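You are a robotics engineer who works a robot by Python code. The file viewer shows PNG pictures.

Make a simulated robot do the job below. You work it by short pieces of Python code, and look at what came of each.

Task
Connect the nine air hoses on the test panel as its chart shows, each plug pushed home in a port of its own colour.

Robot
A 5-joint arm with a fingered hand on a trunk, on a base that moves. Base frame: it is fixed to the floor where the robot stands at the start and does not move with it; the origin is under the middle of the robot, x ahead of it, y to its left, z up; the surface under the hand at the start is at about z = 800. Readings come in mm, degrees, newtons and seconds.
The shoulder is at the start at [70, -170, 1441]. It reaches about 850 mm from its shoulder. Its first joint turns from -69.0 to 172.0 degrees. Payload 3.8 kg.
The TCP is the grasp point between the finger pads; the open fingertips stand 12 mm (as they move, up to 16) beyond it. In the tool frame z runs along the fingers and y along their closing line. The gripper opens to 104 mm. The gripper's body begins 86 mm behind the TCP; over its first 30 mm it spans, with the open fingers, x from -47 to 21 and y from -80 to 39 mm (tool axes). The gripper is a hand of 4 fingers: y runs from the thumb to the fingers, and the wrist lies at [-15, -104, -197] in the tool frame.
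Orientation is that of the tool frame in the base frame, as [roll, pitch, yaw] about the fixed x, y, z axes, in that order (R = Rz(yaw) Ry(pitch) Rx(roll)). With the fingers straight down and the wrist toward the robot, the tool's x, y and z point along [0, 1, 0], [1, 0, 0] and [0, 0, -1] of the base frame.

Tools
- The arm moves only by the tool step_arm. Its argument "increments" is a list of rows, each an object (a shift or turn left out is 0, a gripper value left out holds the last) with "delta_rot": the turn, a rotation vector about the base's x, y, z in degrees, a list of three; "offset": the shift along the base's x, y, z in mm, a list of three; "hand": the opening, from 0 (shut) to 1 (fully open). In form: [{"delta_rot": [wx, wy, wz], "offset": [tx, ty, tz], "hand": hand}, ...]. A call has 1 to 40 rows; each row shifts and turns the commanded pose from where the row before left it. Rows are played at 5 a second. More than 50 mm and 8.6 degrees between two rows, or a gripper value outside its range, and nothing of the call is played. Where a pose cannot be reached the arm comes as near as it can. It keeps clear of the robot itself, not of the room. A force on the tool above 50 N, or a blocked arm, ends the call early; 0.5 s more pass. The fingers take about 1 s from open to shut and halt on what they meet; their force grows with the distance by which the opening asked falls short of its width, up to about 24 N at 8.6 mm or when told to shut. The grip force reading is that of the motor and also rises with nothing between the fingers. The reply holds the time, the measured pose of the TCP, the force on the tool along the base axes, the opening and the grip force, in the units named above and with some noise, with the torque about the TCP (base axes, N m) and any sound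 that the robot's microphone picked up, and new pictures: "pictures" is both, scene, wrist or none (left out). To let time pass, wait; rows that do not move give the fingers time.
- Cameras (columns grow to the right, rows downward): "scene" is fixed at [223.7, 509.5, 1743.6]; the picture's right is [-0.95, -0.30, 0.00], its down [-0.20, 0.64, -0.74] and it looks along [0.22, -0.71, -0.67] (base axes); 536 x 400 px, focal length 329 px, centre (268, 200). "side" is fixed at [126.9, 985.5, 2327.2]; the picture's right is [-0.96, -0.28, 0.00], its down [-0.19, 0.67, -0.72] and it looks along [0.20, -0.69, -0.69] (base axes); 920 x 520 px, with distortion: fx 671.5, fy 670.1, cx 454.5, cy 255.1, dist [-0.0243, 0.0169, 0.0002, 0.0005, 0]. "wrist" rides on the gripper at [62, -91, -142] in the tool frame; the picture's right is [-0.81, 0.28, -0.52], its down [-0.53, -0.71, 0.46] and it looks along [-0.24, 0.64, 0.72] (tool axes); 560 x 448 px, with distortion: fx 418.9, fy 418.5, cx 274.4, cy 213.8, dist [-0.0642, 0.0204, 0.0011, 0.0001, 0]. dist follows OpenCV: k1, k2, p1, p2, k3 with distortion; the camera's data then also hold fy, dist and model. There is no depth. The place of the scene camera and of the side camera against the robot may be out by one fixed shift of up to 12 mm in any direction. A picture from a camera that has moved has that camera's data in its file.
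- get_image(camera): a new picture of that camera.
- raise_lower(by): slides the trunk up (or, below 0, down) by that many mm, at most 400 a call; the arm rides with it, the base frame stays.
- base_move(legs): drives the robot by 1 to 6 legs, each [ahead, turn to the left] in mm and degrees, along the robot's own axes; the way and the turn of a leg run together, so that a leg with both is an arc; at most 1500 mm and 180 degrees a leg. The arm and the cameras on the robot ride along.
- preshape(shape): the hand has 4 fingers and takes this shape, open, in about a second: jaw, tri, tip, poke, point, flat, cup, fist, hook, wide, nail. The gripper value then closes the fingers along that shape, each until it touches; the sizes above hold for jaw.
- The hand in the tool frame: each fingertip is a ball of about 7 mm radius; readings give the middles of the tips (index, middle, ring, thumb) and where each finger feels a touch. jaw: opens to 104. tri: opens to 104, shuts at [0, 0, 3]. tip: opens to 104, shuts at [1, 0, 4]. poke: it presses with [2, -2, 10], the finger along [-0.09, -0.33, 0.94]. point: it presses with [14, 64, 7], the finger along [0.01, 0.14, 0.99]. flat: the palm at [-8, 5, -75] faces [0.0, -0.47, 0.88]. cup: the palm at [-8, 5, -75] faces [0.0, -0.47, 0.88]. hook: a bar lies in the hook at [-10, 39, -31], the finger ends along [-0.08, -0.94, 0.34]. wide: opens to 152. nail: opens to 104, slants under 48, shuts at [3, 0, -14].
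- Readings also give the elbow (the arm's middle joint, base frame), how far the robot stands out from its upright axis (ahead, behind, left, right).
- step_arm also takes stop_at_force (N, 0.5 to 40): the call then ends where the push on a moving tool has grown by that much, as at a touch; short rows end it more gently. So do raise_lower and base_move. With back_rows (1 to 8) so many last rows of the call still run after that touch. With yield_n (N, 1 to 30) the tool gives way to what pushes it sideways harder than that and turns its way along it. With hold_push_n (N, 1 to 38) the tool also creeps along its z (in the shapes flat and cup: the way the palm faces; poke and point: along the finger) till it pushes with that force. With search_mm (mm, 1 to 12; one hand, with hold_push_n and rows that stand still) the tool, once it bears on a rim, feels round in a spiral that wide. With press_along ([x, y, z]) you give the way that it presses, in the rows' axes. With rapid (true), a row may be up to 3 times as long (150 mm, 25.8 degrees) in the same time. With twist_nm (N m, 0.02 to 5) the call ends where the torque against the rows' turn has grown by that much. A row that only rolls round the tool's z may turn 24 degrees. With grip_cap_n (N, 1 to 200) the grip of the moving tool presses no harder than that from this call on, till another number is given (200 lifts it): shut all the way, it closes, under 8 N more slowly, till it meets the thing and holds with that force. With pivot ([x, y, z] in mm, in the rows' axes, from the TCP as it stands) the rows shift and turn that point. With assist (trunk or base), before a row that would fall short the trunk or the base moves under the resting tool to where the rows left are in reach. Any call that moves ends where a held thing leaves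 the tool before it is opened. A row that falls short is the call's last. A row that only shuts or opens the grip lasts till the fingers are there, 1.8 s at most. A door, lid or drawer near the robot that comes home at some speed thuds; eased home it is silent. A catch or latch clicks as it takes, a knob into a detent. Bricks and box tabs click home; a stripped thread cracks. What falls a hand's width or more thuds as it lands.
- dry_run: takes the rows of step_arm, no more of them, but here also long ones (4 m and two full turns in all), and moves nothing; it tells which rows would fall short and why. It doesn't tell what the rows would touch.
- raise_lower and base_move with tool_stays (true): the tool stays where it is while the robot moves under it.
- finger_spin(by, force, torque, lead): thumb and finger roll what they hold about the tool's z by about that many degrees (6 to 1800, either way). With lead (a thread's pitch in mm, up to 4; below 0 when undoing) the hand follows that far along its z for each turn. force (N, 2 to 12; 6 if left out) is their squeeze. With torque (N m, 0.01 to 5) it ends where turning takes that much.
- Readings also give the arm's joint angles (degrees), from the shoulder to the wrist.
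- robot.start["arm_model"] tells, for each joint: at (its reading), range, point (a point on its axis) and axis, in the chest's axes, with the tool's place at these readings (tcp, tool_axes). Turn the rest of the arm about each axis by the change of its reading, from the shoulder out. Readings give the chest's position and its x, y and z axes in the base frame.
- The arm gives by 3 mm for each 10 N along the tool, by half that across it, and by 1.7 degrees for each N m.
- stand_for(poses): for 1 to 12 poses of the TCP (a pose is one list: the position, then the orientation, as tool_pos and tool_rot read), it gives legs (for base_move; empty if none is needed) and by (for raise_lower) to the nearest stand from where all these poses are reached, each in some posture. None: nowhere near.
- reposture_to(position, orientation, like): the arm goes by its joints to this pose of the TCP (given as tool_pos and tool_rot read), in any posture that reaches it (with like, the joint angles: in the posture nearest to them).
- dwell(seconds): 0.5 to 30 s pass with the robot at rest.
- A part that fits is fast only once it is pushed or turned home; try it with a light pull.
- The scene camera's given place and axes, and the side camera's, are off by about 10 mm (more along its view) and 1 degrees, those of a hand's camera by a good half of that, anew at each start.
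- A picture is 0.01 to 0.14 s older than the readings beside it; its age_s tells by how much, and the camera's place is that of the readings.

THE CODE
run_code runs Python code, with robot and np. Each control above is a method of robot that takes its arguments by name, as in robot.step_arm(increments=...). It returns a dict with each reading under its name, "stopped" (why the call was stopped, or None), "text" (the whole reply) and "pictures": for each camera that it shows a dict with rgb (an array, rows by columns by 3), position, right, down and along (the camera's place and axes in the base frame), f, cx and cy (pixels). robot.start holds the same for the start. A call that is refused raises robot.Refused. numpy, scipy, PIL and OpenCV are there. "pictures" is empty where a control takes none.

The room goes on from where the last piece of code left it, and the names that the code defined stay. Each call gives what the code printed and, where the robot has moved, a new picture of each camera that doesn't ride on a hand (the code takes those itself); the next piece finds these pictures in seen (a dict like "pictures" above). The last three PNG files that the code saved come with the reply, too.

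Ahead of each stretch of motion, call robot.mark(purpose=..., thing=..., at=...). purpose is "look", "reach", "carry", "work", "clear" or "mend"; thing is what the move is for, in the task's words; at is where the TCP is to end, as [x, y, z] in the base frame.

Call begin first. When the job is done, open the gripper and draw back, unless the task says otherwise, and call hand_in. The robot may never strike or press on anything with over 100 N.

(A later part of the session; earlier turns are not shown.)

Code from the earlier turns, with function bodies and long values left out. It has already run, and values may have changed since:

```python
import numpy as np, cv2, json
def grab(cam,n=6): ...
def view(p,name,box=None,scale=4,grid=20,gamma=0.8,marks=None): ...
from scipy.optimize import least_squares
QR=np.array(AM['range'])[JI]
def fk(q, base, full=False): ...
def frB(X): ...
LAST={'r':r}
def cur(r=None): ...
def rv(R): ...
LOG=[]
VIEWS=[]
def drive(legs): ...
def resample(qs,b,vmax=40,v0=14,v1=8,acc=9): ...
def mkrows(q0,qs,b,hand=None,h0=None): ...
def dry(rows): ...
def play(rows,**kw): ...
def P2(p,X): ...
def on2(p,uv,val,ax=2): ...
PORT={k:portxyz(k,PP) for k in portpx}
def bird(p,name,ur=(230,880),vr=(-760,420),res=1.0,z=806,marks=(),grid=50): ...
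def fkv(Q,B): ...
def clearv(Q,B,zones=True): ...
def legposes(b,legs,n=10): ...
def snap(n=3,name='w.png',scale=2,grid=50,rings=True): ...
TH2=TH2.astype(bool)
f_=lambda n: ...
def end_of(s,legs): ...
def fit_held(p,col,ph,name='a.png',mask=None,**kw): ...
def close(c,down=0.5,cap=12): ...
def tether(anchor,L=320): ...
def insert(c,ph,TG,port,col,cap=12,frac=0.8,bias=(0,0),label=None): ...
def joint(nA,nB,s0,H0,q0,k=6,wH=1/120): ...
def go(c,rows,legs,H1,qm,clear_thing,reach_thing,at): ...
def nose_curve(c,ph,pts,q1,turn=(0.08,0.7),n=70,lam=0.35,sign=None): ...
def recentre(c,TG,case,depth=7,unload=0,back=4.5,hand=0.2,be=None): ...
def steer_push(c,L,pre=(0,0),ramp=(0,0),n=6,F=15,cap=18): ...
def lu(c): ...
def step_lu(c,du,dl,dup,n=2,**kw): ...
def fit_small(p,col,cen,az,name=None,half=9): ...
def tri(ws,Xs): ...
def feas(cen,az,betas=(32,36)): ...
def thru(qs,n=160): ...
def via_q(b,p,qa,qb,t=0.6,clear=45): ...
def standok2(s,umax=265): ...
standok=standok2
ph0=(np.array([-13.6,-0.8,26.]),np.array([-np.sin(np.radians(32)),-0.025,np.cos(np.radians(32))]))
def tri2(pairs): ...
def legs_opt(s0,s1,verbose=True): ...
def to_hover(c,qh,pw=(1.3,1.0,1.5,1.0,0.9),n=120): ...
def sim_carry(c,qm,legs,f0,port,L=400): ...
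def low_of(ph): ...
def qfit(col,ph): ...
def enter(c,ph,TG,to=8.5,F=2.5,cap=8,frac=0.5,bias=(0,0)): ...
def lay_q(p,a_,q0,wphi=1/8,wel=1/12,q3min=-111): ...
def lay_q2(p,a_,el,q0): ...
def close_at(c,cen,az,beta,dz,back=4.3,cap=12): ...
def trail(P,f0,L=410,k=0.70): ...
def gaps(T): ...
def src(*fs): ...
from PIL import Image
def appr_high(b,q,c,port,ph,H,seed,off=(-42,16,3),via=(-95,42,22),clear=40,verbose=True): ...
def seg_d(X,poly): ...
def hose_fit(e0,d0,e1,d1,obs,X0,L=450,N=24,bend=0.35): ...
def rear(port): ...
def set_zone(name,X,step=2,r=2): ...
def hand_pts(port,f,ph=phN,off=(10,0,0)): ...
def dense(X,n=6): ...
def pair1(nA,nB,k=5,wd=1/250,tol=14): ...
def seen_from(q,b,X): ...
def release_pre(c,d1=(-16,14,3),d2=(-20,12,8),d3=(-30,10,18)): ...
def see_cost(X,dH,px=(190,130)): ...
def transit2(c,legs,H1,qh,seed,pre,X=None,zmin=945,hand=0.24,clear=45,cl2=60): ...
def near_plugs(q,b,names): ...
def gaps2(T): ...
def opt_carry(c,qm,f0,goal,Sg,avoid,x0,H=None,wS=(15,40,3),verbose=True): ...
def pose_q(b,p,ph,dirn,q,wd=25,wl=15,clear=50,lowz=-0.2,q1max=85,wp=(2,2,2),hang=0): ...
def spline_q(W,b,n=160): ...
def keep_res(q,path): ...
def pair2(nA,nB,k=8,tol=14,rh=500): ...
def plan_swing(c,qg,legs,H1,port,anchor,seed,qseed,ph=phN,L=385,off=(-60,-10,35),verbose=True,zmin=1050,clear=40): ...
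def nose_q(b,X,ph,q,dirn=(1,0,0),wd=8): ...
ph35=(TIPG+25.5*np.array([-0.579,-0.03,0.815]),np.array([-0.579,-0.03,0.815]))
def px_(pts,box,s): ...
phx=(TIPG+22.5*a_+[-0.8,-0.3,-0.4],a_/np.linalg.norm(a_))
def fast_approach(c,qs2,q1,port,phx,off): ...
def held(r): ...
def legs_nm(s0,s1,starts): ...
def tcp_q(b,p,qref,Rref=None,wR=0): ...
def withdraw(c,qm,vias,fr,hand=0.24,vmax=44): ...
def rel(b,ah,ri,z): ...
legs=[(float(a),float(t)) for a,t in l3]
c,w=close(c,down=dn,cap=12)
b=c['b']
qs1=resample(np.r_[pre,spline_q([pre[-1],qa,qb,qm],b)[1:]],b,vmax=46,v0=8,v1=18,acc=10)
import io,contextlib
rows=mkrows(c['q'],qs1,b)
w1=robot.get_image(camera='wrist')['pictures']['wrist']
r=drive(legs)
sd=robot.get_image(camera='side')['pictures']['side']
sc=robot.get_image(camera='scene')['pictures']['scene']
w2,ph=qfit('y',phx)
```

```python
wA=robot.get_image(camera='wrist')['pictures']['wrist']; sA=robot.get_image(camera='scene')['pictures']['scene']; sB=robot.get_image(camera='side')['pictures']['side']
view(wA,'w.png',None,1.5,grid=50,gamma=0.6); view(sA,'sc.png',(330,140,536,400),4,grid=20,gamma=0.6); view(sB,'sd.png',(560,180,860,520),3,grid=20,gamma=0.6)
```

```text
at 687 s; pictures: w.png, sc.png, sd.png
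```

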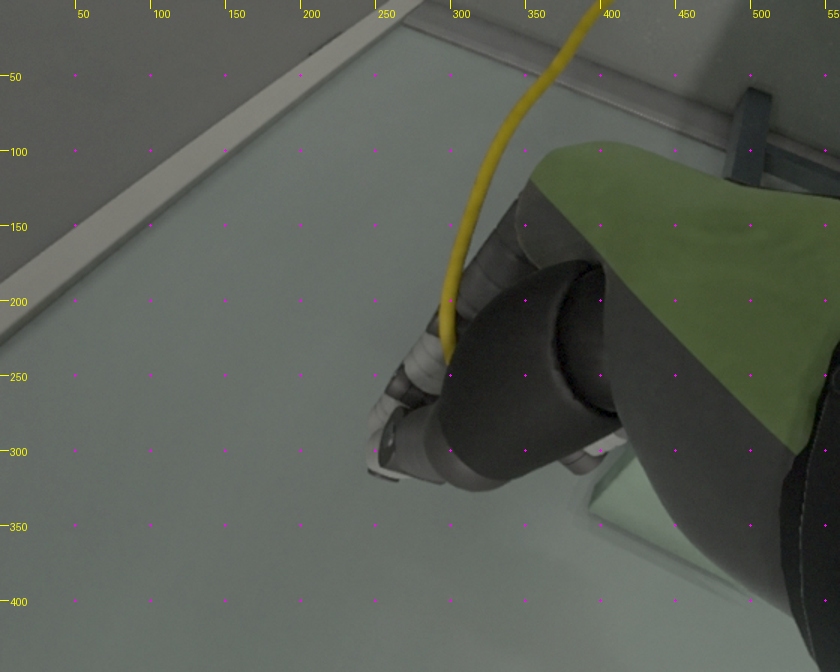

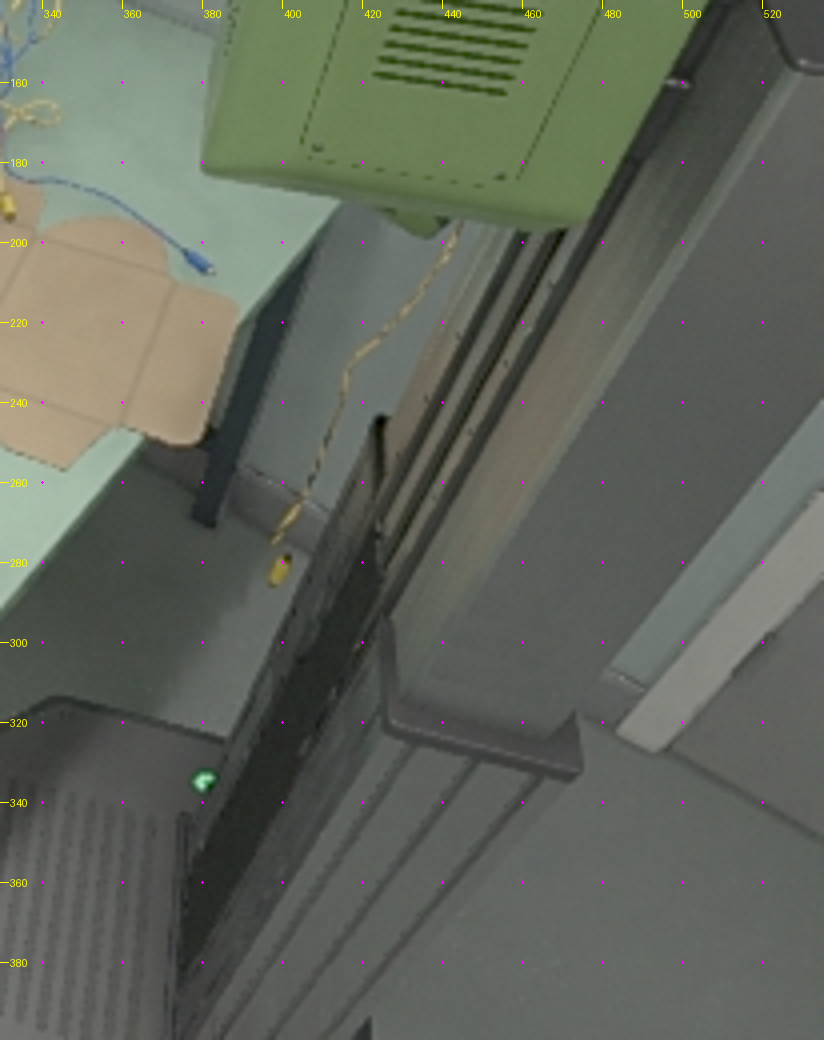

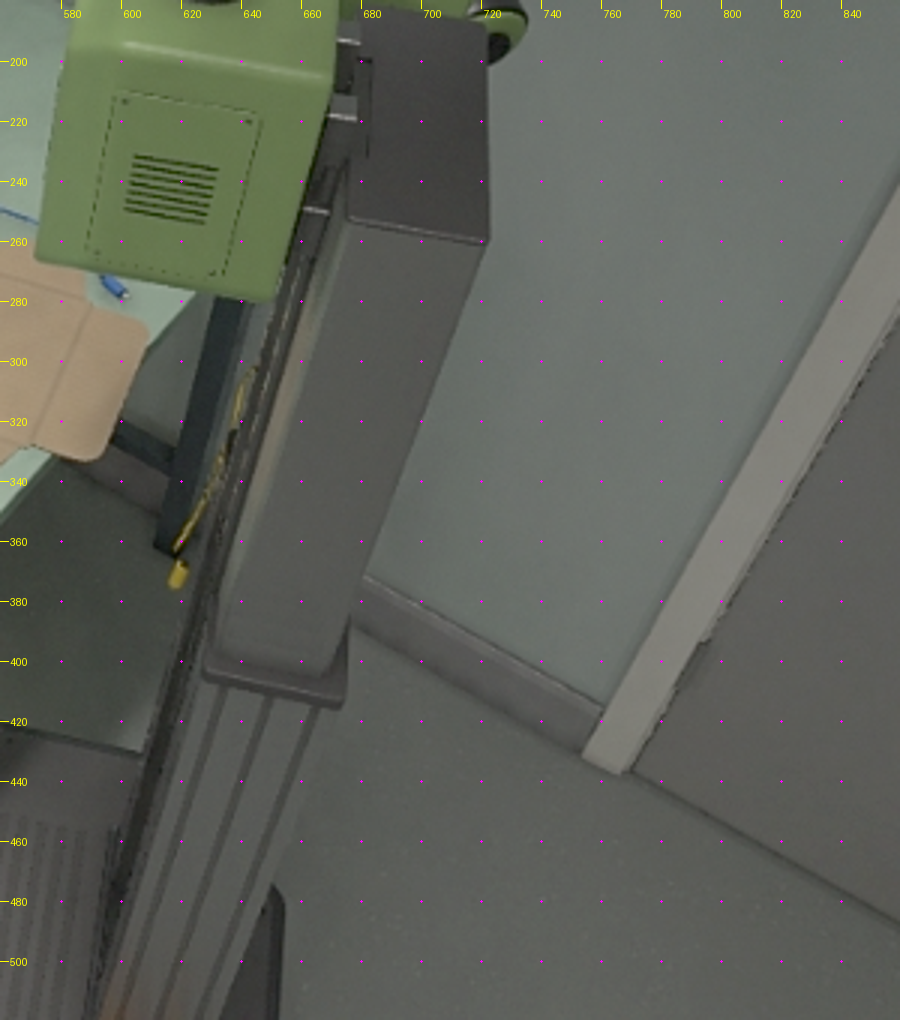

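```python
cb=cur(); b=cb['b'].copy(); q=cb['q']; R0=fk(q,b)[1]; up0=R0[2].copy(); print('up in tool axes',up0.round(2))
def level_q(b,p,q0,up=up0,wu=25,wp=(4,4,3),q1max=112,clear=45):
    q0=np.array(q0,float); lo=QR[:,0]+4; hi=QR[:,1]-6; hi[1]=q1max
    def res(q):
        env,slf,pp,R=clearv(q,b); return np.r_[(pp[0]-p)/wp,wu*(R[0][2]-up),(q-q0)/60,max(clear-env[0],0)/3,max(40-slf[0],0)/3]
    q=least_squares(res,np.clip(q0,lo+.1,hi-.1),bounds=(lo,hi)).x; env,slf,pp,R=clearv(q,b); print(q.round(),pp[0].round(),'up',R[0][2].round(2),'tilt',np.degrees(np.arccos(R[0][2]@up)).round(),'x',R[0][:,0].round(1),env.round(),slf.round()); return q
bH=np.r_[b[:3],1486]
for P in((130,-620,1130),(130,-680,1230),(150,-720,1310),(300,-730,1310),(420,-730,1310),(450,-700,1320)):
    q=level_q(bH,np.array(P,float),q)
```

```text
up in tool axes [ 0.15 -0.98  0.08]
[ -62.   38.   92. -111. -147.] [ 145. -673. 1052.] up [-0.07 -0.52 -0.85] tilt 64.0 x [ 1.   0.2 -0.1] [118.] [212.]
[ -62.   44.   65. -111. -127.] [ 120. -787. 1171.] up [-0.08  0.08 -0.99] tilt 99.0 x [ 1.   0.2 -0.1] [55.] [236.]
[ -62.   49.   49. -111.  -97.] [ 133. -821. 1280.] up [ 0.03  0.62 -0.78] tilt 132.0 x [0.9 0.4 0. ] [38.] [257.]
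[ -62.   64.   67. -111. -108.] [ 329. -819. 1266.] up [ 0.13  0.43 -0.89] tilt 118.0 x [0.8 0.6 0.1] [29.] [307.]
[ -62.   78.   75. -111. -168.] [ 474. -797. 1264.] up [-0.47 -0.19 -0.86] tilt 87.0 x [ 0.8  0.5 -0.5] [38.] [332.]
[ -62.   81.   77. -111. -168.] [ 513. -778. 1271.] up [-0.46 -0.2  -0.86] tilt 87.0 x [ 0.7  0.5 -0.5] [58.] [336.]
at 687 s; pictures: none, as the robot has not moved
```

```python
print(LOG[-1]['trunk travel left (down, up)'],LOG[-1]['stands out'])
q=cb['q']; rng=np.random.default_rng(1); Qs=rng.uniform([-64,10,40,-112,-110],[20,115,140,-60,30],(400000,5)); p,R,_=fkv(Qs,bH); tl=np.degrees(np.arccos(np.clip(R[:,2]@up0,-1,1))); m=(tl<25)&(p[:,1]>-790)
for u0 in range(100,600,50):
    mm=m&(abs(p[:,0]-u0)<15)
    if mm.any(): j=np.where(mm)[0][np.argmax(p[mm,2])]; print(u0,Qs[j].round(),p[j].round(),tl[j].round(),R[j,2].round(2),clearv(Qs[j],bH)[0].round())
```

```text
[-912.0, 28.0] [272.0, 272.0, 309.0, 437.0]
250 [-63.  16. 140. -62.  -4.] [ 252. -263.  991.] 25.0 [ 0.45 -0.82  0.35] [115.]
300 [-56.  19. 139. -62.  23.] [ 314. -230.  996.] 15.0 [ 0.36 -0.91  0.21] [131.]
350 [-61.  47. 140. -61.  27.] [ 346. -311. 1015.] 24.0 [ 0.34 -0.84  0.42] [132.]
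400 [-30.  18. 139. -96.  19.] [ 406. -220. 1028.] 23.0 [ 0.38 -0.84  0.37] [134.]
450 [ -14.   10.  140. -107.   -8.] [ 455. -172. 1073.] 24.0 [ 0.37 -0.84  0.4 ] [154.]
500 [ -10.   22.  139. -111.   27.] [ 503. -208. 1101.] 17.0 [ 0.26 -0.91  0.34] [122.]
550 [ -2.  11. 138. -96.  21.] [ 564. -106. 1142.] 5.0 [ 0.11 -0.99  0.  ] [177.]
at 687 s; pictures: none, as the robot has not moved
```

```python
print(cb['q'],cb['b'],bH,up0); p1,R1,_=fkv(cb['q'][None],bH); print(p1,R1[0].round(2)); print(fk(cb['q'],bH)); print(p.shape,R.shape,m.sum(),np.histogram(p[m,0],bins=range(-100,800,50))[0]); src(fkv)
```

```text
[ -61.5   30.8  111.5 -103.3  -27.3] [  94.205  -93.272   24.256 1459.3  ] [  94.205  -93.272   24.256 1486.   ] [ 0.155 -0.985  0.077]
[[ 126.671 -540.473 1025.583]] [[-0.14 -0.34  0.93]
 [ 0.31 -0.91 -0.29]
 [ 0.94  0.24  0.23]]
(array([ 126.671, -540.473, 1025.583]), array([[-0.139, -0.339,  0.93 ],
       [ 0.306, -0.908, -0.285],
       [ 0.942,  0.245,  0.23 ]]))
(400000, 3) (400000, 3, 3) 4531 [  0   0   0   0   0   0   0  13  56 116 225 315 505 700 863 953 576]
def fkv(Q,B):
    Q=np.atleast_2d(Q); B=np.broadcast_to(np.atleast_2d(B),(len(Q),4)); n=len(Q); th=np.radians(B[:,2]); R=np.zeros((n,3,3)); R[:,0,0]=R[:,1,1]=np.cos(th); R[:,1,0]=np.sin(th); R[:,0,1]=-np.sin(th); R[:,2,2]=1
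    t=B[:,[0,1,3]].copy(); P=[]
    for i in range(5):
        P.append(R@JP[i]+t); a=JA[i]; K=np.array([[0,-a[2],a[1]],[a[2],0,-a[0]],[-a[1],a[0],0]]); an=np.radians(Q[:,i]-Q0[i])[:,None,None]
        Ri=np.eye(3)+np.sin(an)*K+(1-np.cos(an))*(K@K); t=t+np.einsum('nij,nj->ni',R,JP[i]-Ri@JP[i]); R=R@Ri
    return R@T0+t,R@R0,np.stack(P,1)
at 687 s; pictures: none, as the robot has not moved
```

```python
Rcur=R0.copy(); Rw=fk(cb['q'],cb['b'])[1]; Rq=Rw@Rcur.T; R0=Rq.T@Rcur; print(np.degrees(rv(fk(cb['q'],cb['b'])[1]@cb['R'].T)).round(2))
p,R,_=fkv(Qs,bH); tl=np.degrees(np.arccos(np.clip(R[:,2]@up0,-1,1))); m=(tl<25)&(p[:,1]>-790)
for u0 in range(100,600,50):
    mm=m&(abs(p[:,0]-u0)<15)
    if mm.any(): j=np.where(mm)[0][np.argmax(p[mm,2])]; print(u0,Qs[j].round(),p[j].round(),tl[j].round(),R[j,2].round(2),clearv(Qs[j],bH)[0].round())
m=(tl<50)&(p[:,1]>-790)
for u0 in range(100,600,50):
    mm=m&(abs(p[:,0]-u0)<15)
    if mm.any(): j=np.where(mm)[0][np.argmax(p[mm,2])]; print(u0,Qs[j].round(),p[j].round(),tl[j].round(),R[j,2].round(2),clearv(Qs[j],bH)[0].round())
```

```text
[0.01 0.01 0.04]
100 [-64.  42.  78. -90. -27.] [ 110. -743. 1083.] 24.0 [ 0.16 -0.86  0.48] [115.]
150 [ -64.   43.   98. -107.  -36.] [ 157. -662. 1095.] 23.0 [ 0.32 -0.85  0.42] [195.]
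200 [ -61.   48.   98. -107.  -22.] [ 212. -669. 1099.] 24.0 [-0.   -0.9   0.45] [188.]
250 [ -63.   55.  101. -108.  -29.] [ 264. -680. 1125.] 23.0 [ 0.12 -0.88  0.47] [177.]
300 [-61.  57.  92. -98. -34.] [ 298. -724. 1118.] 23.0 [ 0.16 -0.87  0.46] [133.]
350 [ -63.   63.  109. -110.  -37.] [ 343. -657. 1153.] 22.0 [ 0.22 -0.87  0.44] [200.]
400 [ -63.   70.  101. -102.  -32.] [ 398. -692. 1160.] 23.0 [ 0.12 -0.88  0.47] [165.]
450 [   4.   69.   40. -111.  -77.] [ 461. -767. 1293.] 22.0 [ 0.1  -0.89  0.44] [92.]
500 [  13.   79.   44. -109.  -76.] [ 501. -786. 1392.] 24.0 [-0.15 -0.93  0.34] [73.]
550 [  19.   95.   60. -109. -109.] [ 542. -782. 1602.] 22.0 [ 0.05 -0.9   0.43] [75.]
100 [ -56.   45.   56. -100.  -29.] [ 106. -787. 1174.] 49.0 [ 0.09 -0.59  0.81] [73.]
150 [ -63.   52.   69. -104.  -19.] [ 164. -786. 1198.] 50.0 [-0.04 -0.6   0.8 ] [73.]
200 [ -55.   51.   66. -109.  -39.] [ 200. -766. 1187.] 49.0 [ 0.19 -0.57  0.8 ] [93.]
250 [ -62.   58.   74. -106.  -30.] [ 246. -783. 1209.] 47.0 [ 0.1  -0.61  0.79] [76.]
300 [ -63.   63.   81. -110.  -24.] [ 294. -765. 1223.] 49.0 [-0.01 -0.61  0.79] [95.]
350 [ -26.   63.   44. -112.  -77.] [ 355. -788. 1256.] 47.0 [ 0.35 -0.58  0.74] [71.]
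400 [  12.  113.   41. -112.  -94.] [ 392. -770. 1758.] 41.0 [-0.36 -0.78  0.51] [87.]
450 [  19.  114.   58. -105.  -99.] [ 455. -761. 1795.] 45.0 [-0.36 -0.73  0.58] [98.]
500 [  15.  114.   53.  -95. -102.] [ 485. -782. 1811.] 46.0 [-0.26 -0.69  0.67] [77.]
550 [  11.  114.   65.  -95. -104.] [ 564. -725. 1818.] 50.0 [-0.13 -0.62  0.78] [134.]
at 687 s; pictures: none, as the robot has not moved
```

```python
Qs=rng.uniform([-64,10,35,-111,-130],[30,100,139,-50,20],(600000,5)); p,R,_=fkv(Qs,np.array([0,0,0,1486.])); tl=np.degrees(np.arccos(np.clip(R[:,2]@up0,-1,1))); m=(tl<28)&(p[:,2]>1315)&(p[:,2]<1345); print(m.sum())
P=p[m]; Qm=Qs[m]; rr=np.hypot(P[:,0],P[:,1]); br=np.degrees(np.arctan2(P[:,1],P[:,0]))
for r0 in range(550,860,40):
    mm=abs(rr-r0)<20
    if mm.any(): j=np.where(mm)[0][np.argmin(br[mm])]; print(r0,br[j].round(),P[j].round(),Qm[j].round(),tl[m][j].round(),R[m][j,2].round(2))
```

```text
3769
590 -35.0 [ 498. -350. 1315.] [ -17.   66.  138.  -59. -127.] 13.0 [ 0.28 -0.93  0.25]
630 -57.0 [ 346. -540. 1338.] [ -30.   89.  136. -110.  -52.] 27.0 [-0.19 -0.9   0.39]
670 -62.0 [ 325. -604. 1323.] [ -41.   93.  122. -110.  -55.] 27.0 [ 0.09 -0.85  0.52]
710 -64.0 [ 323. -653. 1335.] [ -31.   87.  112. -107.  -68.] 27.0 [ 0.16 -0.84  0.52]
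750 -68.0 [ 285. -707. 1317.] [ -11.   74.   95. -107.  -66.] 27.0 [-0.17 -0.9   0.4 ]
790 -85.0 [  64. -801. 1335.] [  13.   74.   36. -107.  -97.] 16.0 [ 0.29 -0.91  0.3 ]
830 -87.0 [  44. -825. 1321.] [ -0.  73.  37. -96. -74.] 26.0 [-0.03 -0.88  0.48]
at 687 s; pictures: none, as the robot has not moved
```

```python
legs=[(40,-45)]; b2=np.r_[end_of(cb['b'],legs),cb['b'][3]]; print(b2.round(),standok(legposes(cb['b'],legs)[:,:3]).all()); Bs=legposes(cb['b'],legs); print(clearv(np.tile(cb['q'],(len(Bs),1)),Bs)[0].min(),fk(cb['q'],b2)[0].round())
HANG=np.array([45,0,-25.])
def level_q(b,p,q0,up=up0,wu=25,wp=(8,8,4),q1max=105,clear=50,hang=True):
    q0=np.array(q0,float); lo=QR[:,0]+4; hi=QR[:,1]-6; hi[1]=q1max
    def res(q):
        env,slf,pp,R=clearv(q,b); x=pp[0]+(R[0]@HANG*[1,1,0] if hang else 0); return np.r_[(x-p)/wp,wu*(R[0][2]-up),(q-q0)/50,max(clear-env[0],0)/3,max(40-slf[0],0)/3]
    q=least_squares(res,np.clip(q0,lo+.1,hi-.1),bounds=(lo,hi)).x; env,slf,pp,R=clearv(q,b); print(q.round(),pp[0].round(),'hang',(pp[0]+R[0]@HANG)[:2].round(),'up',R[0][2].round(2),'tilt',np.degrees(np.arccos(R[0][2]@up)).round(),'fingers az',np.degrees(np.arctan2(R[0][1,2],R[0][0,2])).round(),env.round(),slf.round()); return q
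q=cb['q']; W=[q]
for P in((-40,-600,1110),(80,-680,1230),(170,-710,1320),(300,-705,1325),(380,-700,1200),(500,-700,1060),(490,-720,865)):
    q=level_q(b2,np.array(P,float),q,wu=14); W.append(q)
```

```text
[ 133.  -92.  -21. 1459.] True
164.36029143930097 [-160. -431.  999.]
[ -62.   65.  123. -108.  -39.] [ -10. -642. 1109.] hang [ -36. -598.] up [ 0.17 -0.97  0.2 ] tilt 7.0 fingers az -119.0 [215.] [215.]
[ -53.   87.  125. -111.  -45.] [ 149. -732. 1216.] hang [ 109. -700.] up [ 0.13 -0.91  0.4 ] tilt 19.0 fingers az -100.0 [125.] [243.]
[ -26.   84.  127. -111.  -72.] [ 248. -758. 1313.] hang [ 206. -730.] up [ 0.1  -0.9   0.42] tilt 21.0 fingers az -95.0 [98.] [272.]
[   5.   58.  131. -111. -118.] [ 350. -722. 1324.] hang [ 301. -706.] up [ 0.15 -0.98  0.16] tilt 5.0 fingers az -79.0 [134.] [248.]
[  -7.   49.  124.  -77. -128.] [ 431. -693. 1200.] hang [ 380. -700.] up [ 0.15 -0.99  0.07] tilt 1.0 fingers az -52.0 [165.] [229.]
[   3.   25.   91.  -41. -160.] [ 545. -677. 1060.] hang [ 500. -700.] up [ 0.15 -0.99  0.07] tilt 1.0 fingers az -34.0 [72.] [157.]
[  18.   18.   43.  -22. -166.] [ 534. -698.  876.] hang [ 488. -718.] up [ 0.13 -0.97 -0.18] tilt 15.0 fingers az -39.0 [44.] [135.]
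at 687 s; pictures: none, as the robot has not moved
```

```python
qsA=resample(spline_q(W[:5],b2),b2,vmax=32,v0=8,v1=5,acc=5); print(len(qsA))
pA=np.array([fk(q,b2)[0] for q in qsA]); print(pA[::4].round())
env,slf,_,_=clearv(qsA,b2); print(env.min(),slf.min())
```

```text
32
[[-158. -438. 1001.]
 [-125. -508. 1028.]
 [ -55. -600. 1078.]
 [  30. -673. 1136.]
 [ 127. -724. 1200.]
 [ 219. -754. 1281.]
 [ 275. -754. 1325.]
 [ 330. -732. 1323.]]
98.38799564184853 162.29177642923545
at 687 s; pictures: none, as the robot has not moved
```

```python
robot.mark(purpose='mend',thing='yellow hose hanging from the hand: lay it back on the bench',at=list(frB(pA[-1])))
r=drive([(40,-45)])
c=cur()
print(r['touch'])
Wn=np.array(W[:5]); Wn[0]=c['q']
qsA=resample(spline_q(Wn,c['b']),c['b'],vmax=32,v0=8,v1=5,acc=5)
if r['stopped'] is None:
    r=play(mkrows(c['q'],qsA,c['b']),pictures='both')
    view(r['pictures']['wrist'],'w.png',None,2)
```

```text
t 691.8 stopped: None | p [-161.6 -431.3  999. ] q [ -61.5   30.8  111.5 -103.3  -27.3] b [ 131.9  -91.9  -20.8 1458.9] | F [-0.3  0.6 -0.3] w 0.1 g 12.2 | fk err [ 0.  -0.5  0.5] [-0. -0.  0.]
Traceback (most recent call last):
  File "code408", line 4, in <module>
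    print(r['touch'])
          ~^^^^^^^^^
KeyError: 'touch'
at 692 s; pictures: scene, side
```

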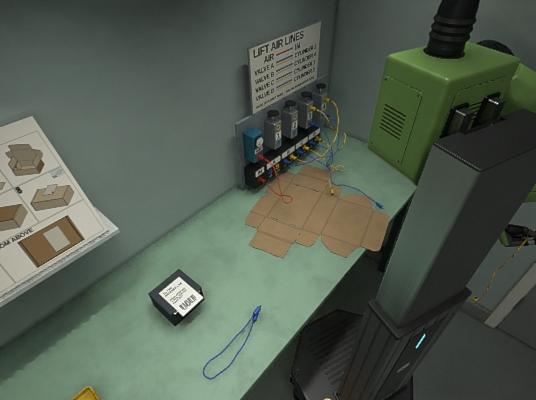

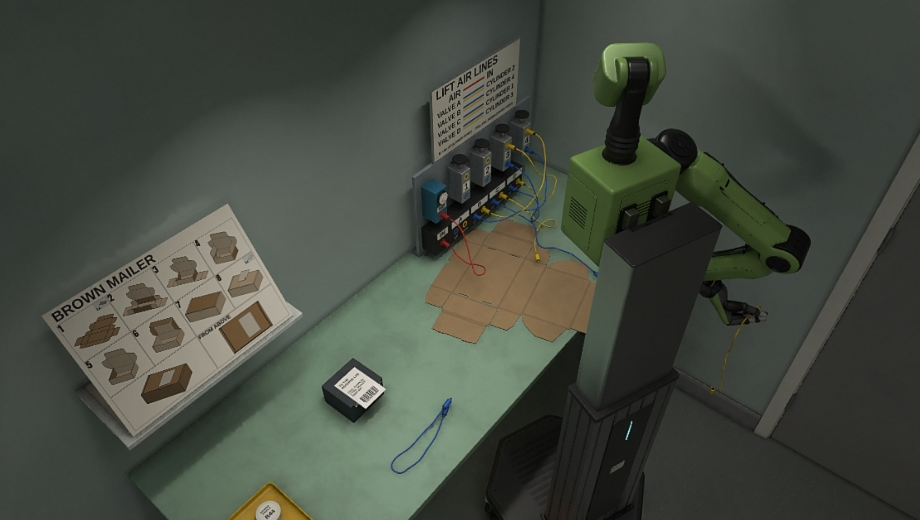

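```python
c=cur()
Wn=np.array(W[:5]); Wn[0]=c['q']
qsA=resample(spline_q(Wn,c['b']),c['b'],vmax=32,v0=8,v1=5,acc=5)
r=play(mkrows(c['q'],qsA,c['b']),pictures='both')
view(r['pictures']['wrist'],'w.png',None,2)
```

```text
t 700.8 stopped: None | p [ 348.1 -723.  1324.4] q [   5.4   58.2  131.3 -110.9 -117.5] b [ 132.2  -92.   -20.8 1458.9] | F [-0.9  0.8  0.1] w 0.1 g 11.5 | fk err [-0.7 -0.6  0.3] [0.  0.1 0.1]
    {"joints allow a turn about the tool's z of": [0.0, 0.0]}
at 701 s; pictures: scene, side, w.png
```

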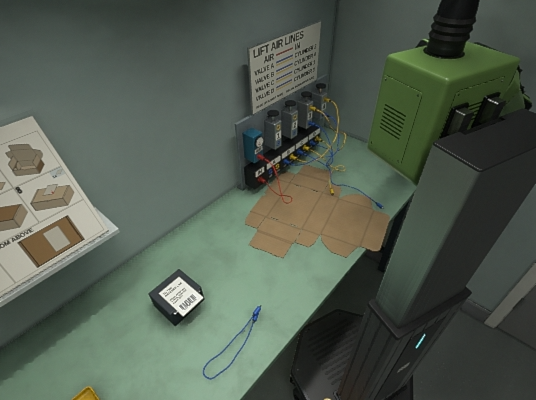

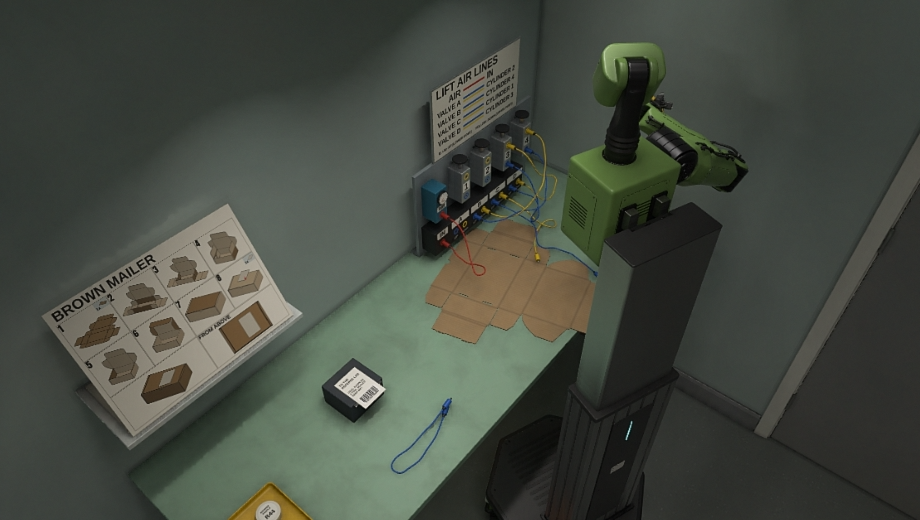

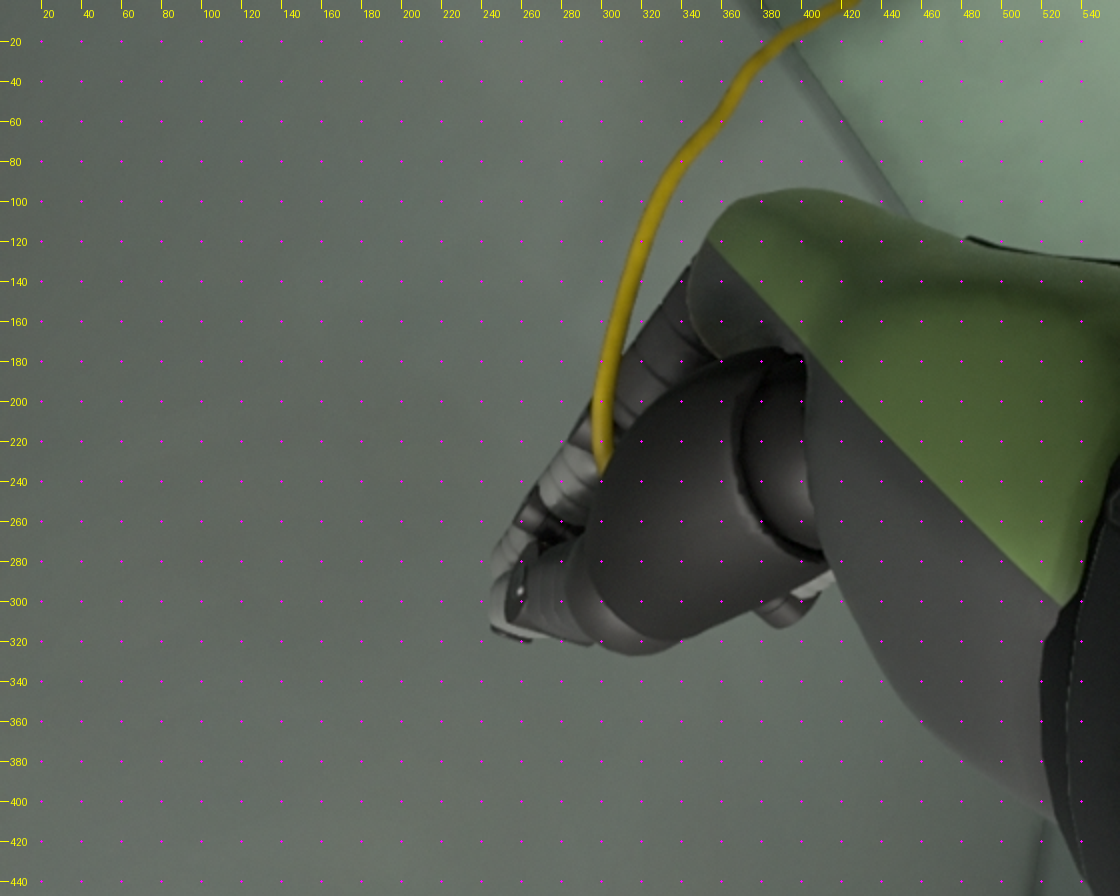

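```python
ims=[]
for i in range(6):
    p=robot.get_image(camera='wrist'); ims.append(p['pictures']['wrist']['rgb'][:260,260:560]); print(p['time_s'])
    import time; time.sleep(0.15)
Image.fromarray(np.vstack([np.hstack(ims[:3]),np.hstack(ims[3:])])).save('a.png')
c=cur(); print(c['p']+c['R']@HANG, HANG)
qsB=resample(spline_q([c['q']]+list(W[5:]),c['b']),c['b'],vmax=25,v0=8,v1=5,acc=5)
for q in qsB[::2]:
    p,R=fk(q,c['b']); print(q.round(),p.round(),(p+R@HANG).round(),R[2].round(2))
```

```text
Traceback (most recent call last):
  File "code410", line 3, in <module>
    p=robot.get_image(camera='wrist'); ims.append(p['pictures']['wrist']['rgb'][:260,260:560]); print(p['time_s'])
                                                                                                      ~^^^^^^^^^^
KeyError: 'time_s'
at 703 s; pictures: none, as the robot has not moved
```

```python
import time
ims=[]
for i in range(6):
    p=robot.get_image(camera='wrist'); ims.append(p['pictures']['wrist']['rgb'][:260,260:560])
    time.sleep(0.1)
Image.fromarray(np.vstack([np.hstack(ims[:3]),np.hstack(ims[3:])])).save('a.png')
c=cur(); print(c['p']+c['R']@HANG, HANG)
qsB=resample(spline_q([c['q']]+list(W[5:]),c['b']),c['b'],vmax=25,v0=8,v1=5,acc=5)
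for q in qsB[::2]:
    p,R=fk(q,c['b']); print(q.round(),p.round(),(p+R@HANG).round(),R[2].round(2))
```

```text
[ 299.333 -706.596 1327.213] [ 45.   0. -25.]
[   5.   58.  131. -109. -118.] [ 353. -722. 1319.] [ 304. -706. 1322.] [ 0.15 -0.98  0.16]
[   1.   57.  131. -103. -119.] [ 369. -718. 1296.] [ 318. -707. 1300.] [ 0.16 -0.98  0.14]
[  -3.   55.  129.  -93. -121.] [ 392. -708. 1260.] [ 340. -705. 1264.] [ 0.17 -0.98  0.11]
[  -7.   51.  126.  -82. -125.] [ 416. -697. 1219.] [ 365. -701. 1225.] [ 0.16 -0.98  0.08]
[  -7.   46.  121.  -71. -132.] [ 443. -689. 1181.] [ 393. -700. 1186.] [ 0.15 -0.99  0.06]
[  -5.   39.  113.  -60. -142.] [ 476. -684. 1143.] [ 427. -700. 1148.] [ 0.14 -0.99  0.06]
[  -2.   32.  103.  -51. -151.] [ 509. -680. 1107.] [ 462. -701. 1111.] [ 0.14 -0.99  0.07]
[   2.   26.   93.  -42. -159.] [ 539. -677. 1067.] [ 493. -700. 1072.] [ 0.15 -0.99  0.07]
[   6.   22.   82.  -36. -163.] [ 558. -679. 1025.] [ 513. -702. 1031.] [ 0.15 -0.99  0.05]
[  10.   20.   71.  -31. -166.] [ 564. -684.  981.] [ 518. -707.  987.] [ 0.15 -0.99 -0.  ]
[  13.   19.   60.  -27. -166.] [ 557. -691.  937.] [ 512. -713.  945.] [ 0.14 -0.99 -0.07]
[  16.   18.   50.  -24. -166.] [ 544. -697.  899.] [ 498. -718.  908.] [ 0.14 -0.98 -0.13]
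[  18.   18.   44.  -22. -166.] [ 535. -698.  879.] [ 488. -719.  889.] [ 0.13 -0.98 -0.17]
at 706 s; pictures: a.png
```

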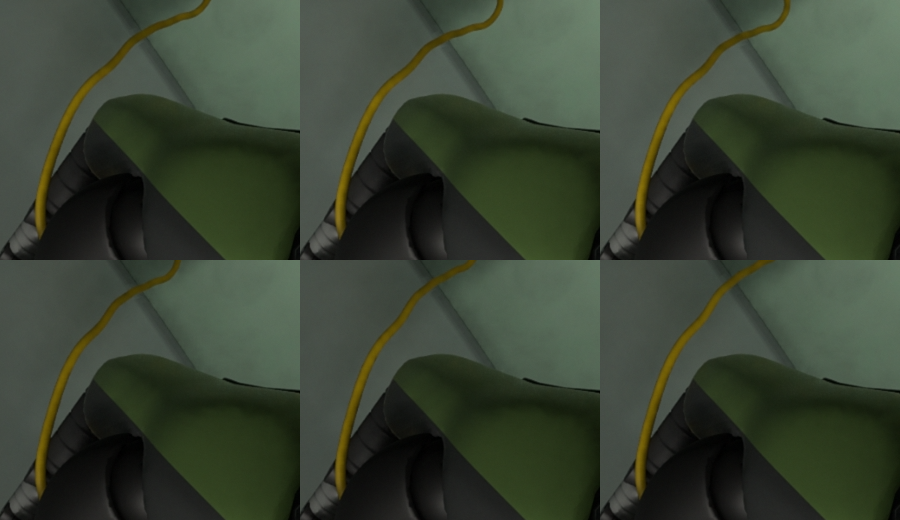

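```python
robot.mark(purpose='mend',thing='lay the yellow hose on the bench',at=list(frB(fk(qsB[-1],c['b'])[0])))
r=play(mkrows(c['q'],qsB,c['b']),pictures='both',stop_at_force=None) if False else play(mkrows(c['q'],qsB,c['b']),pictures='both')
w=snap(3)
S=grab('side',4); view(S,'a.png',(470,130,680,330),5)
```

```text
t 711.6 stopped: None | p [ 533.1 -700.5  875.9] q [  18.3   17.9   43.3  -22.4 -166.2] b [ 132.5  -92.   -20.8 1458.9] | F [ 0.6 -0.1  0.6] w 0.1 g 12.4 | fk err [ 0.4 -2.   0.5] [-0.  -0.1  0.1]
    {"joints allow a turn about the tool's z of": [0.0, 0.0]}
at 712 s; pictures: scene, side, w.png, a.png
```

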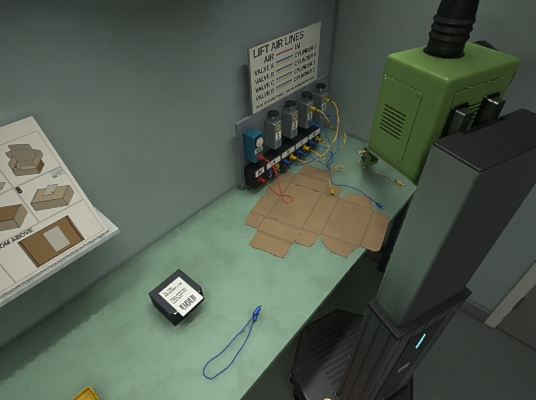

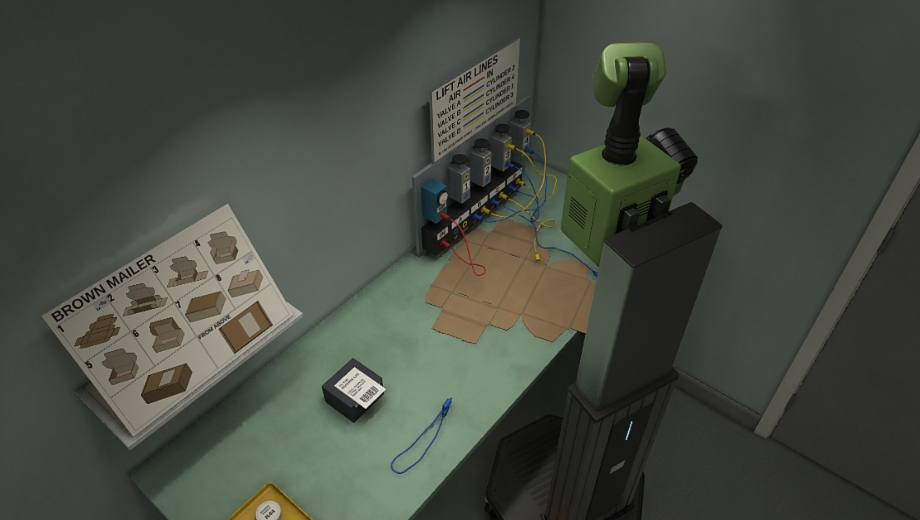

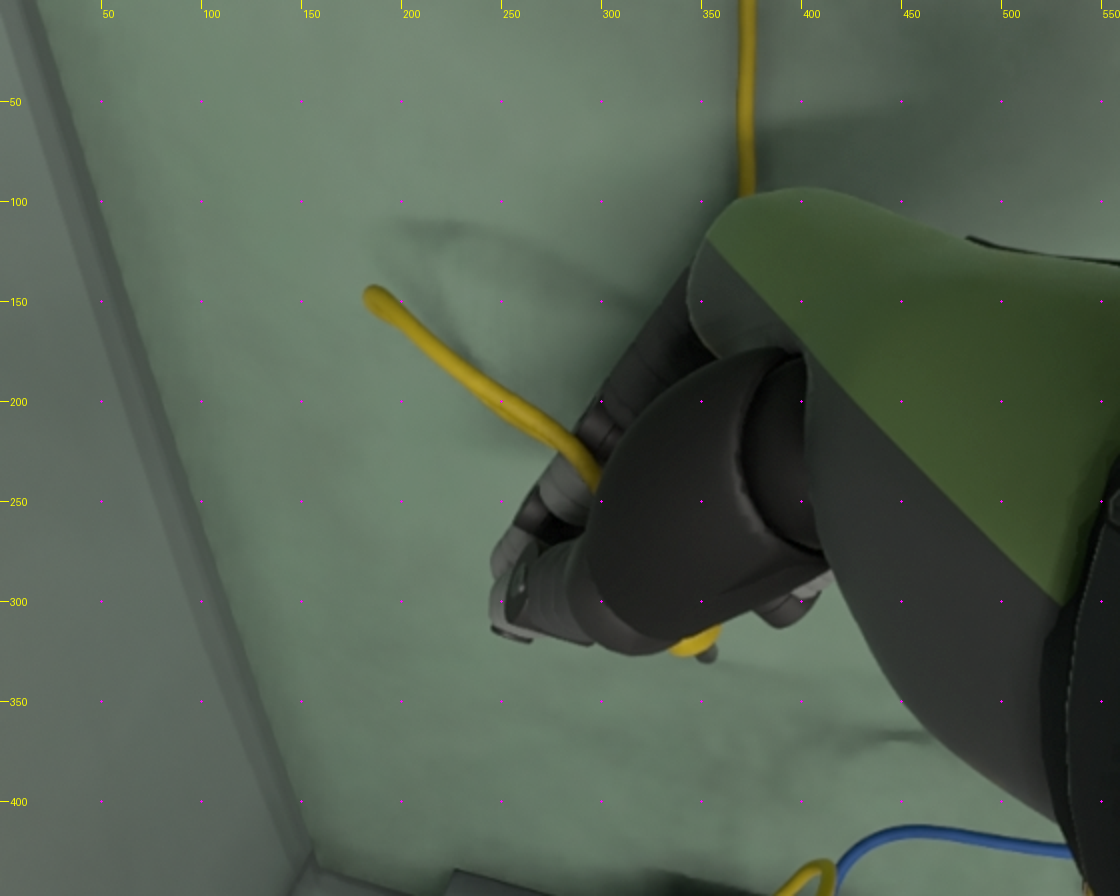

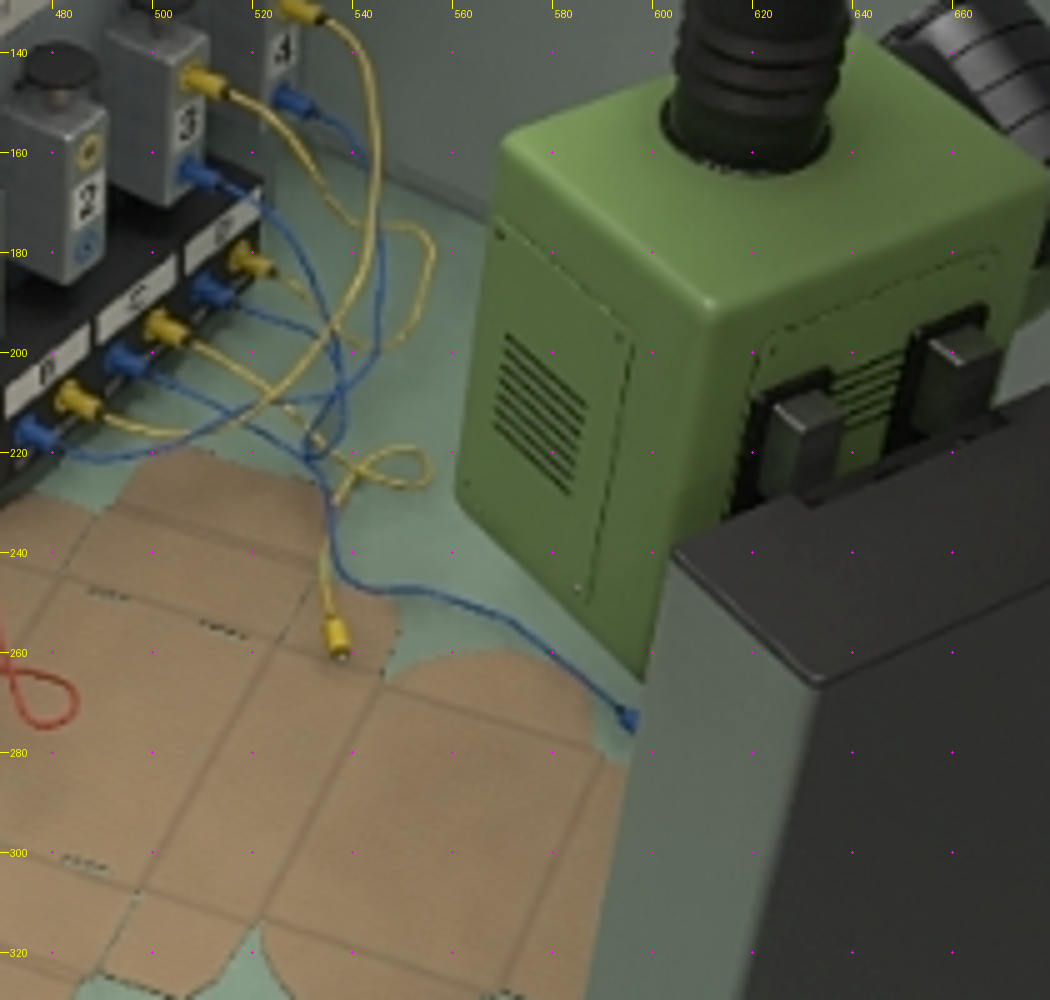

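```python
C=grab('scene',8); view(C,'a.png',(330,120,430,220),10,grid=10)
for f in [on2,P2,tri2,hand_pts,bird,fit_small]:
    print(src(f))
c=cur(); print(c['R'].round(2)); print(LAST['r'].get('fingertips'))
```

```text
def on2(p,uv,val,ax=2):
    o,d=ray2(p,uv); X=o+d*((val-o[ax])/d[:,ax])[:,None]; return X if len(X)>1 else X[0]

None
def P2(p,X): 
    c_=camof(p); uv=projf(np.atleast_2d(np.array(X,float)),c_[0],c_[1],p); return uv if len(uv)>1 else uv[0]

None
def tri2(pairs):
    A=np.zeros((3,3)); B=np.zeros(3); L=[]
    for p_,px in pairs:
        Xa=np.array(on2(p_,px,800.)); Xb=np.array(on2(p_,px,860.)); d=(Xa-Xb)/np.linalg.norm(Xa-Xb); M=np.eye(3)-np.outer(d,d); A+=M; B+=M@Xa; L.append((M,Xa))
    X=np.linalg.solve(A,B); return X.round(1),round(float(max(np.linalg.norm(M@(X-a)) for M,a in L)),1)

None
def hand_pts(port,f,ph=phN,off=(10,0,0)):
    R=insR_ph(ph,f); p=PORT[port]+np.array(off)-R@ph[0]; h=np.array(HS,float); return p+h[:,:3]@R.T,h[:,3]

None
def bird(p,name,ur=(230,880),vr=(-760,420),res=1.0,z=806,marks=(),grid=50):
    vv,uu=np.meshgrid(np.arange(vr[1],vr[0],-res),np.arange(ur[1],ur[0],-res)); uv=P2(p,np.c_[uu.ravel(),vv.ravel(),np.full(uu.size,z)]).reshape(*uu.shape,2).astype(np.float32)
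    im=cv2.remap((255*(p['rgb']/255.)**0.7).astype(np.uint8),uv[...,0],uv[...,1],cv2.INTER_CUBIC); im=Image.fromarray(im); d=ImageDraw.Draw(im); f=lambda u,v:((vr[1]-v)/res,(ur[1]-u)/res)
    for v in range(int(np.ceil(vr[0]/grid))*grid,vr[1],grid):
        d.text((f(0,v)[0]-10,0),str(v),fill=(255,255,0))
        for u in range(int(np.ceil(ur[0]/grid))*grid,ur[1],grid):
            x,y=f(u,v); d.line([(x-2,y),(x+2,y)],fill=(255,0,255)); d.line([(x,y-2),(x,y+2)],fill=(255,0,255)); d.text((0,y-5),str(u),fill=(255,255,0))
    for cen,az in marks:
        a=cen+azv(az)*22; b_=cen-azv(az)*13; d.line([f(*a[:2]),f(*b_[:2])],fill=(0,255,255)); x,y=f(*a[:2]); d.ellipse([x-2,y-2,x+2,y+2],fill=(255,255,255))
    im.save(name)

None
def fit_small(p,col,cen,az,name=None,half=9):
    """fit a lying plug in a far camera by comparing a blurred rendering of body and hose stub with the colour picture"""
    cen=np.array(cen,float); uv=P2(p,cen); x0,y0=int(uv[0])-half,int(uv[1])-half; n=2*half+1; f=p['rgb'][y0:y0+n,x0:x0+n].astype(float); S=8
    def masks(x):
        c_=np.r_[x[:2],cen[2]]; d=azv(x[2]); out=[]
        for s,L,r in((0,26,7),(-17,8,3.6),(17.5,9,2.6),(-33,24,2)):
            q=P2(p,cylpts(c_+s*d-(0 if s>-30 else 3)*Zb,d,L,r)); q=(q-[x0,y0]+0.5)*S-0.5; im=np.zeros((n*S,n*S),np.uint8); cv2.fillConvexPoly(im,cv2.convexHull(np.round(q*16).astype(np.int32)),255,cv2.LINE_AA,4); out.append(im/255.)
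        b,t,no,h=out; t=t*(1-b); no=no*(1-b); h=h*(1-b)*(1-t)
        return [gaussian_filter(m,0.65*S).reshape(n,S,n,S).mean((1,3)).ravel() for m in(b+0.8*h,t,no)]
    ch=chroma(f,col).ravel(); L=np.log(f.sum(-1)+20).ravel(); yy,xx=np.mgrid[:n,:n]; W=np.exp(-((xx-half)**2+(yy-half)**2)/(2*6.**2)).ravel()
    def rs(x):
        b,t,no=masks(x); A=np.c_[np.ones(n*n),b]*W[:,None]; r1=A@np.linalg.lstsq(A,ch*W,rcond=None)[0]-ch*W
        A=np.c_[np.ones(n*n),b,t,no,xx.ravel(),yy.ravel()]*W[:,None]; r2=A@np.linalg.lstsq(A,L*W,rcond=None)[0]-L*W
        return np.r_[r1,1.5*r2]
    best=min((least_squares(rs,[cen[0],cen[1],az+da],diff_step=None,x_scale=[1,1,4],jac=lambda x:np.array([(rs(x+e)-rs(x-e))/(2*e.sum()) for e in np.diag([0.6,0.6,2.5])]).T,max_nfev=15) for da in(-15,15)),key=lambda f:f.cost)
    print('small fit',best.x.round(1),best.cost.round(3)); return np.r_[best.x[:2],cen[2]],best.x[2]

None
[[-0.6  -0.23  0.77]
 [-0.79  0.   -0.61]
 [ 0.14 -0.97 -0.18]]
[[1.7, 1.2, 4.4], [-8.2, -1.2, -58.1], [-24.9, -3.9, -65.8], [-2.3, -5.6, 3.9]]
at 715 s; pictures: a.png
```

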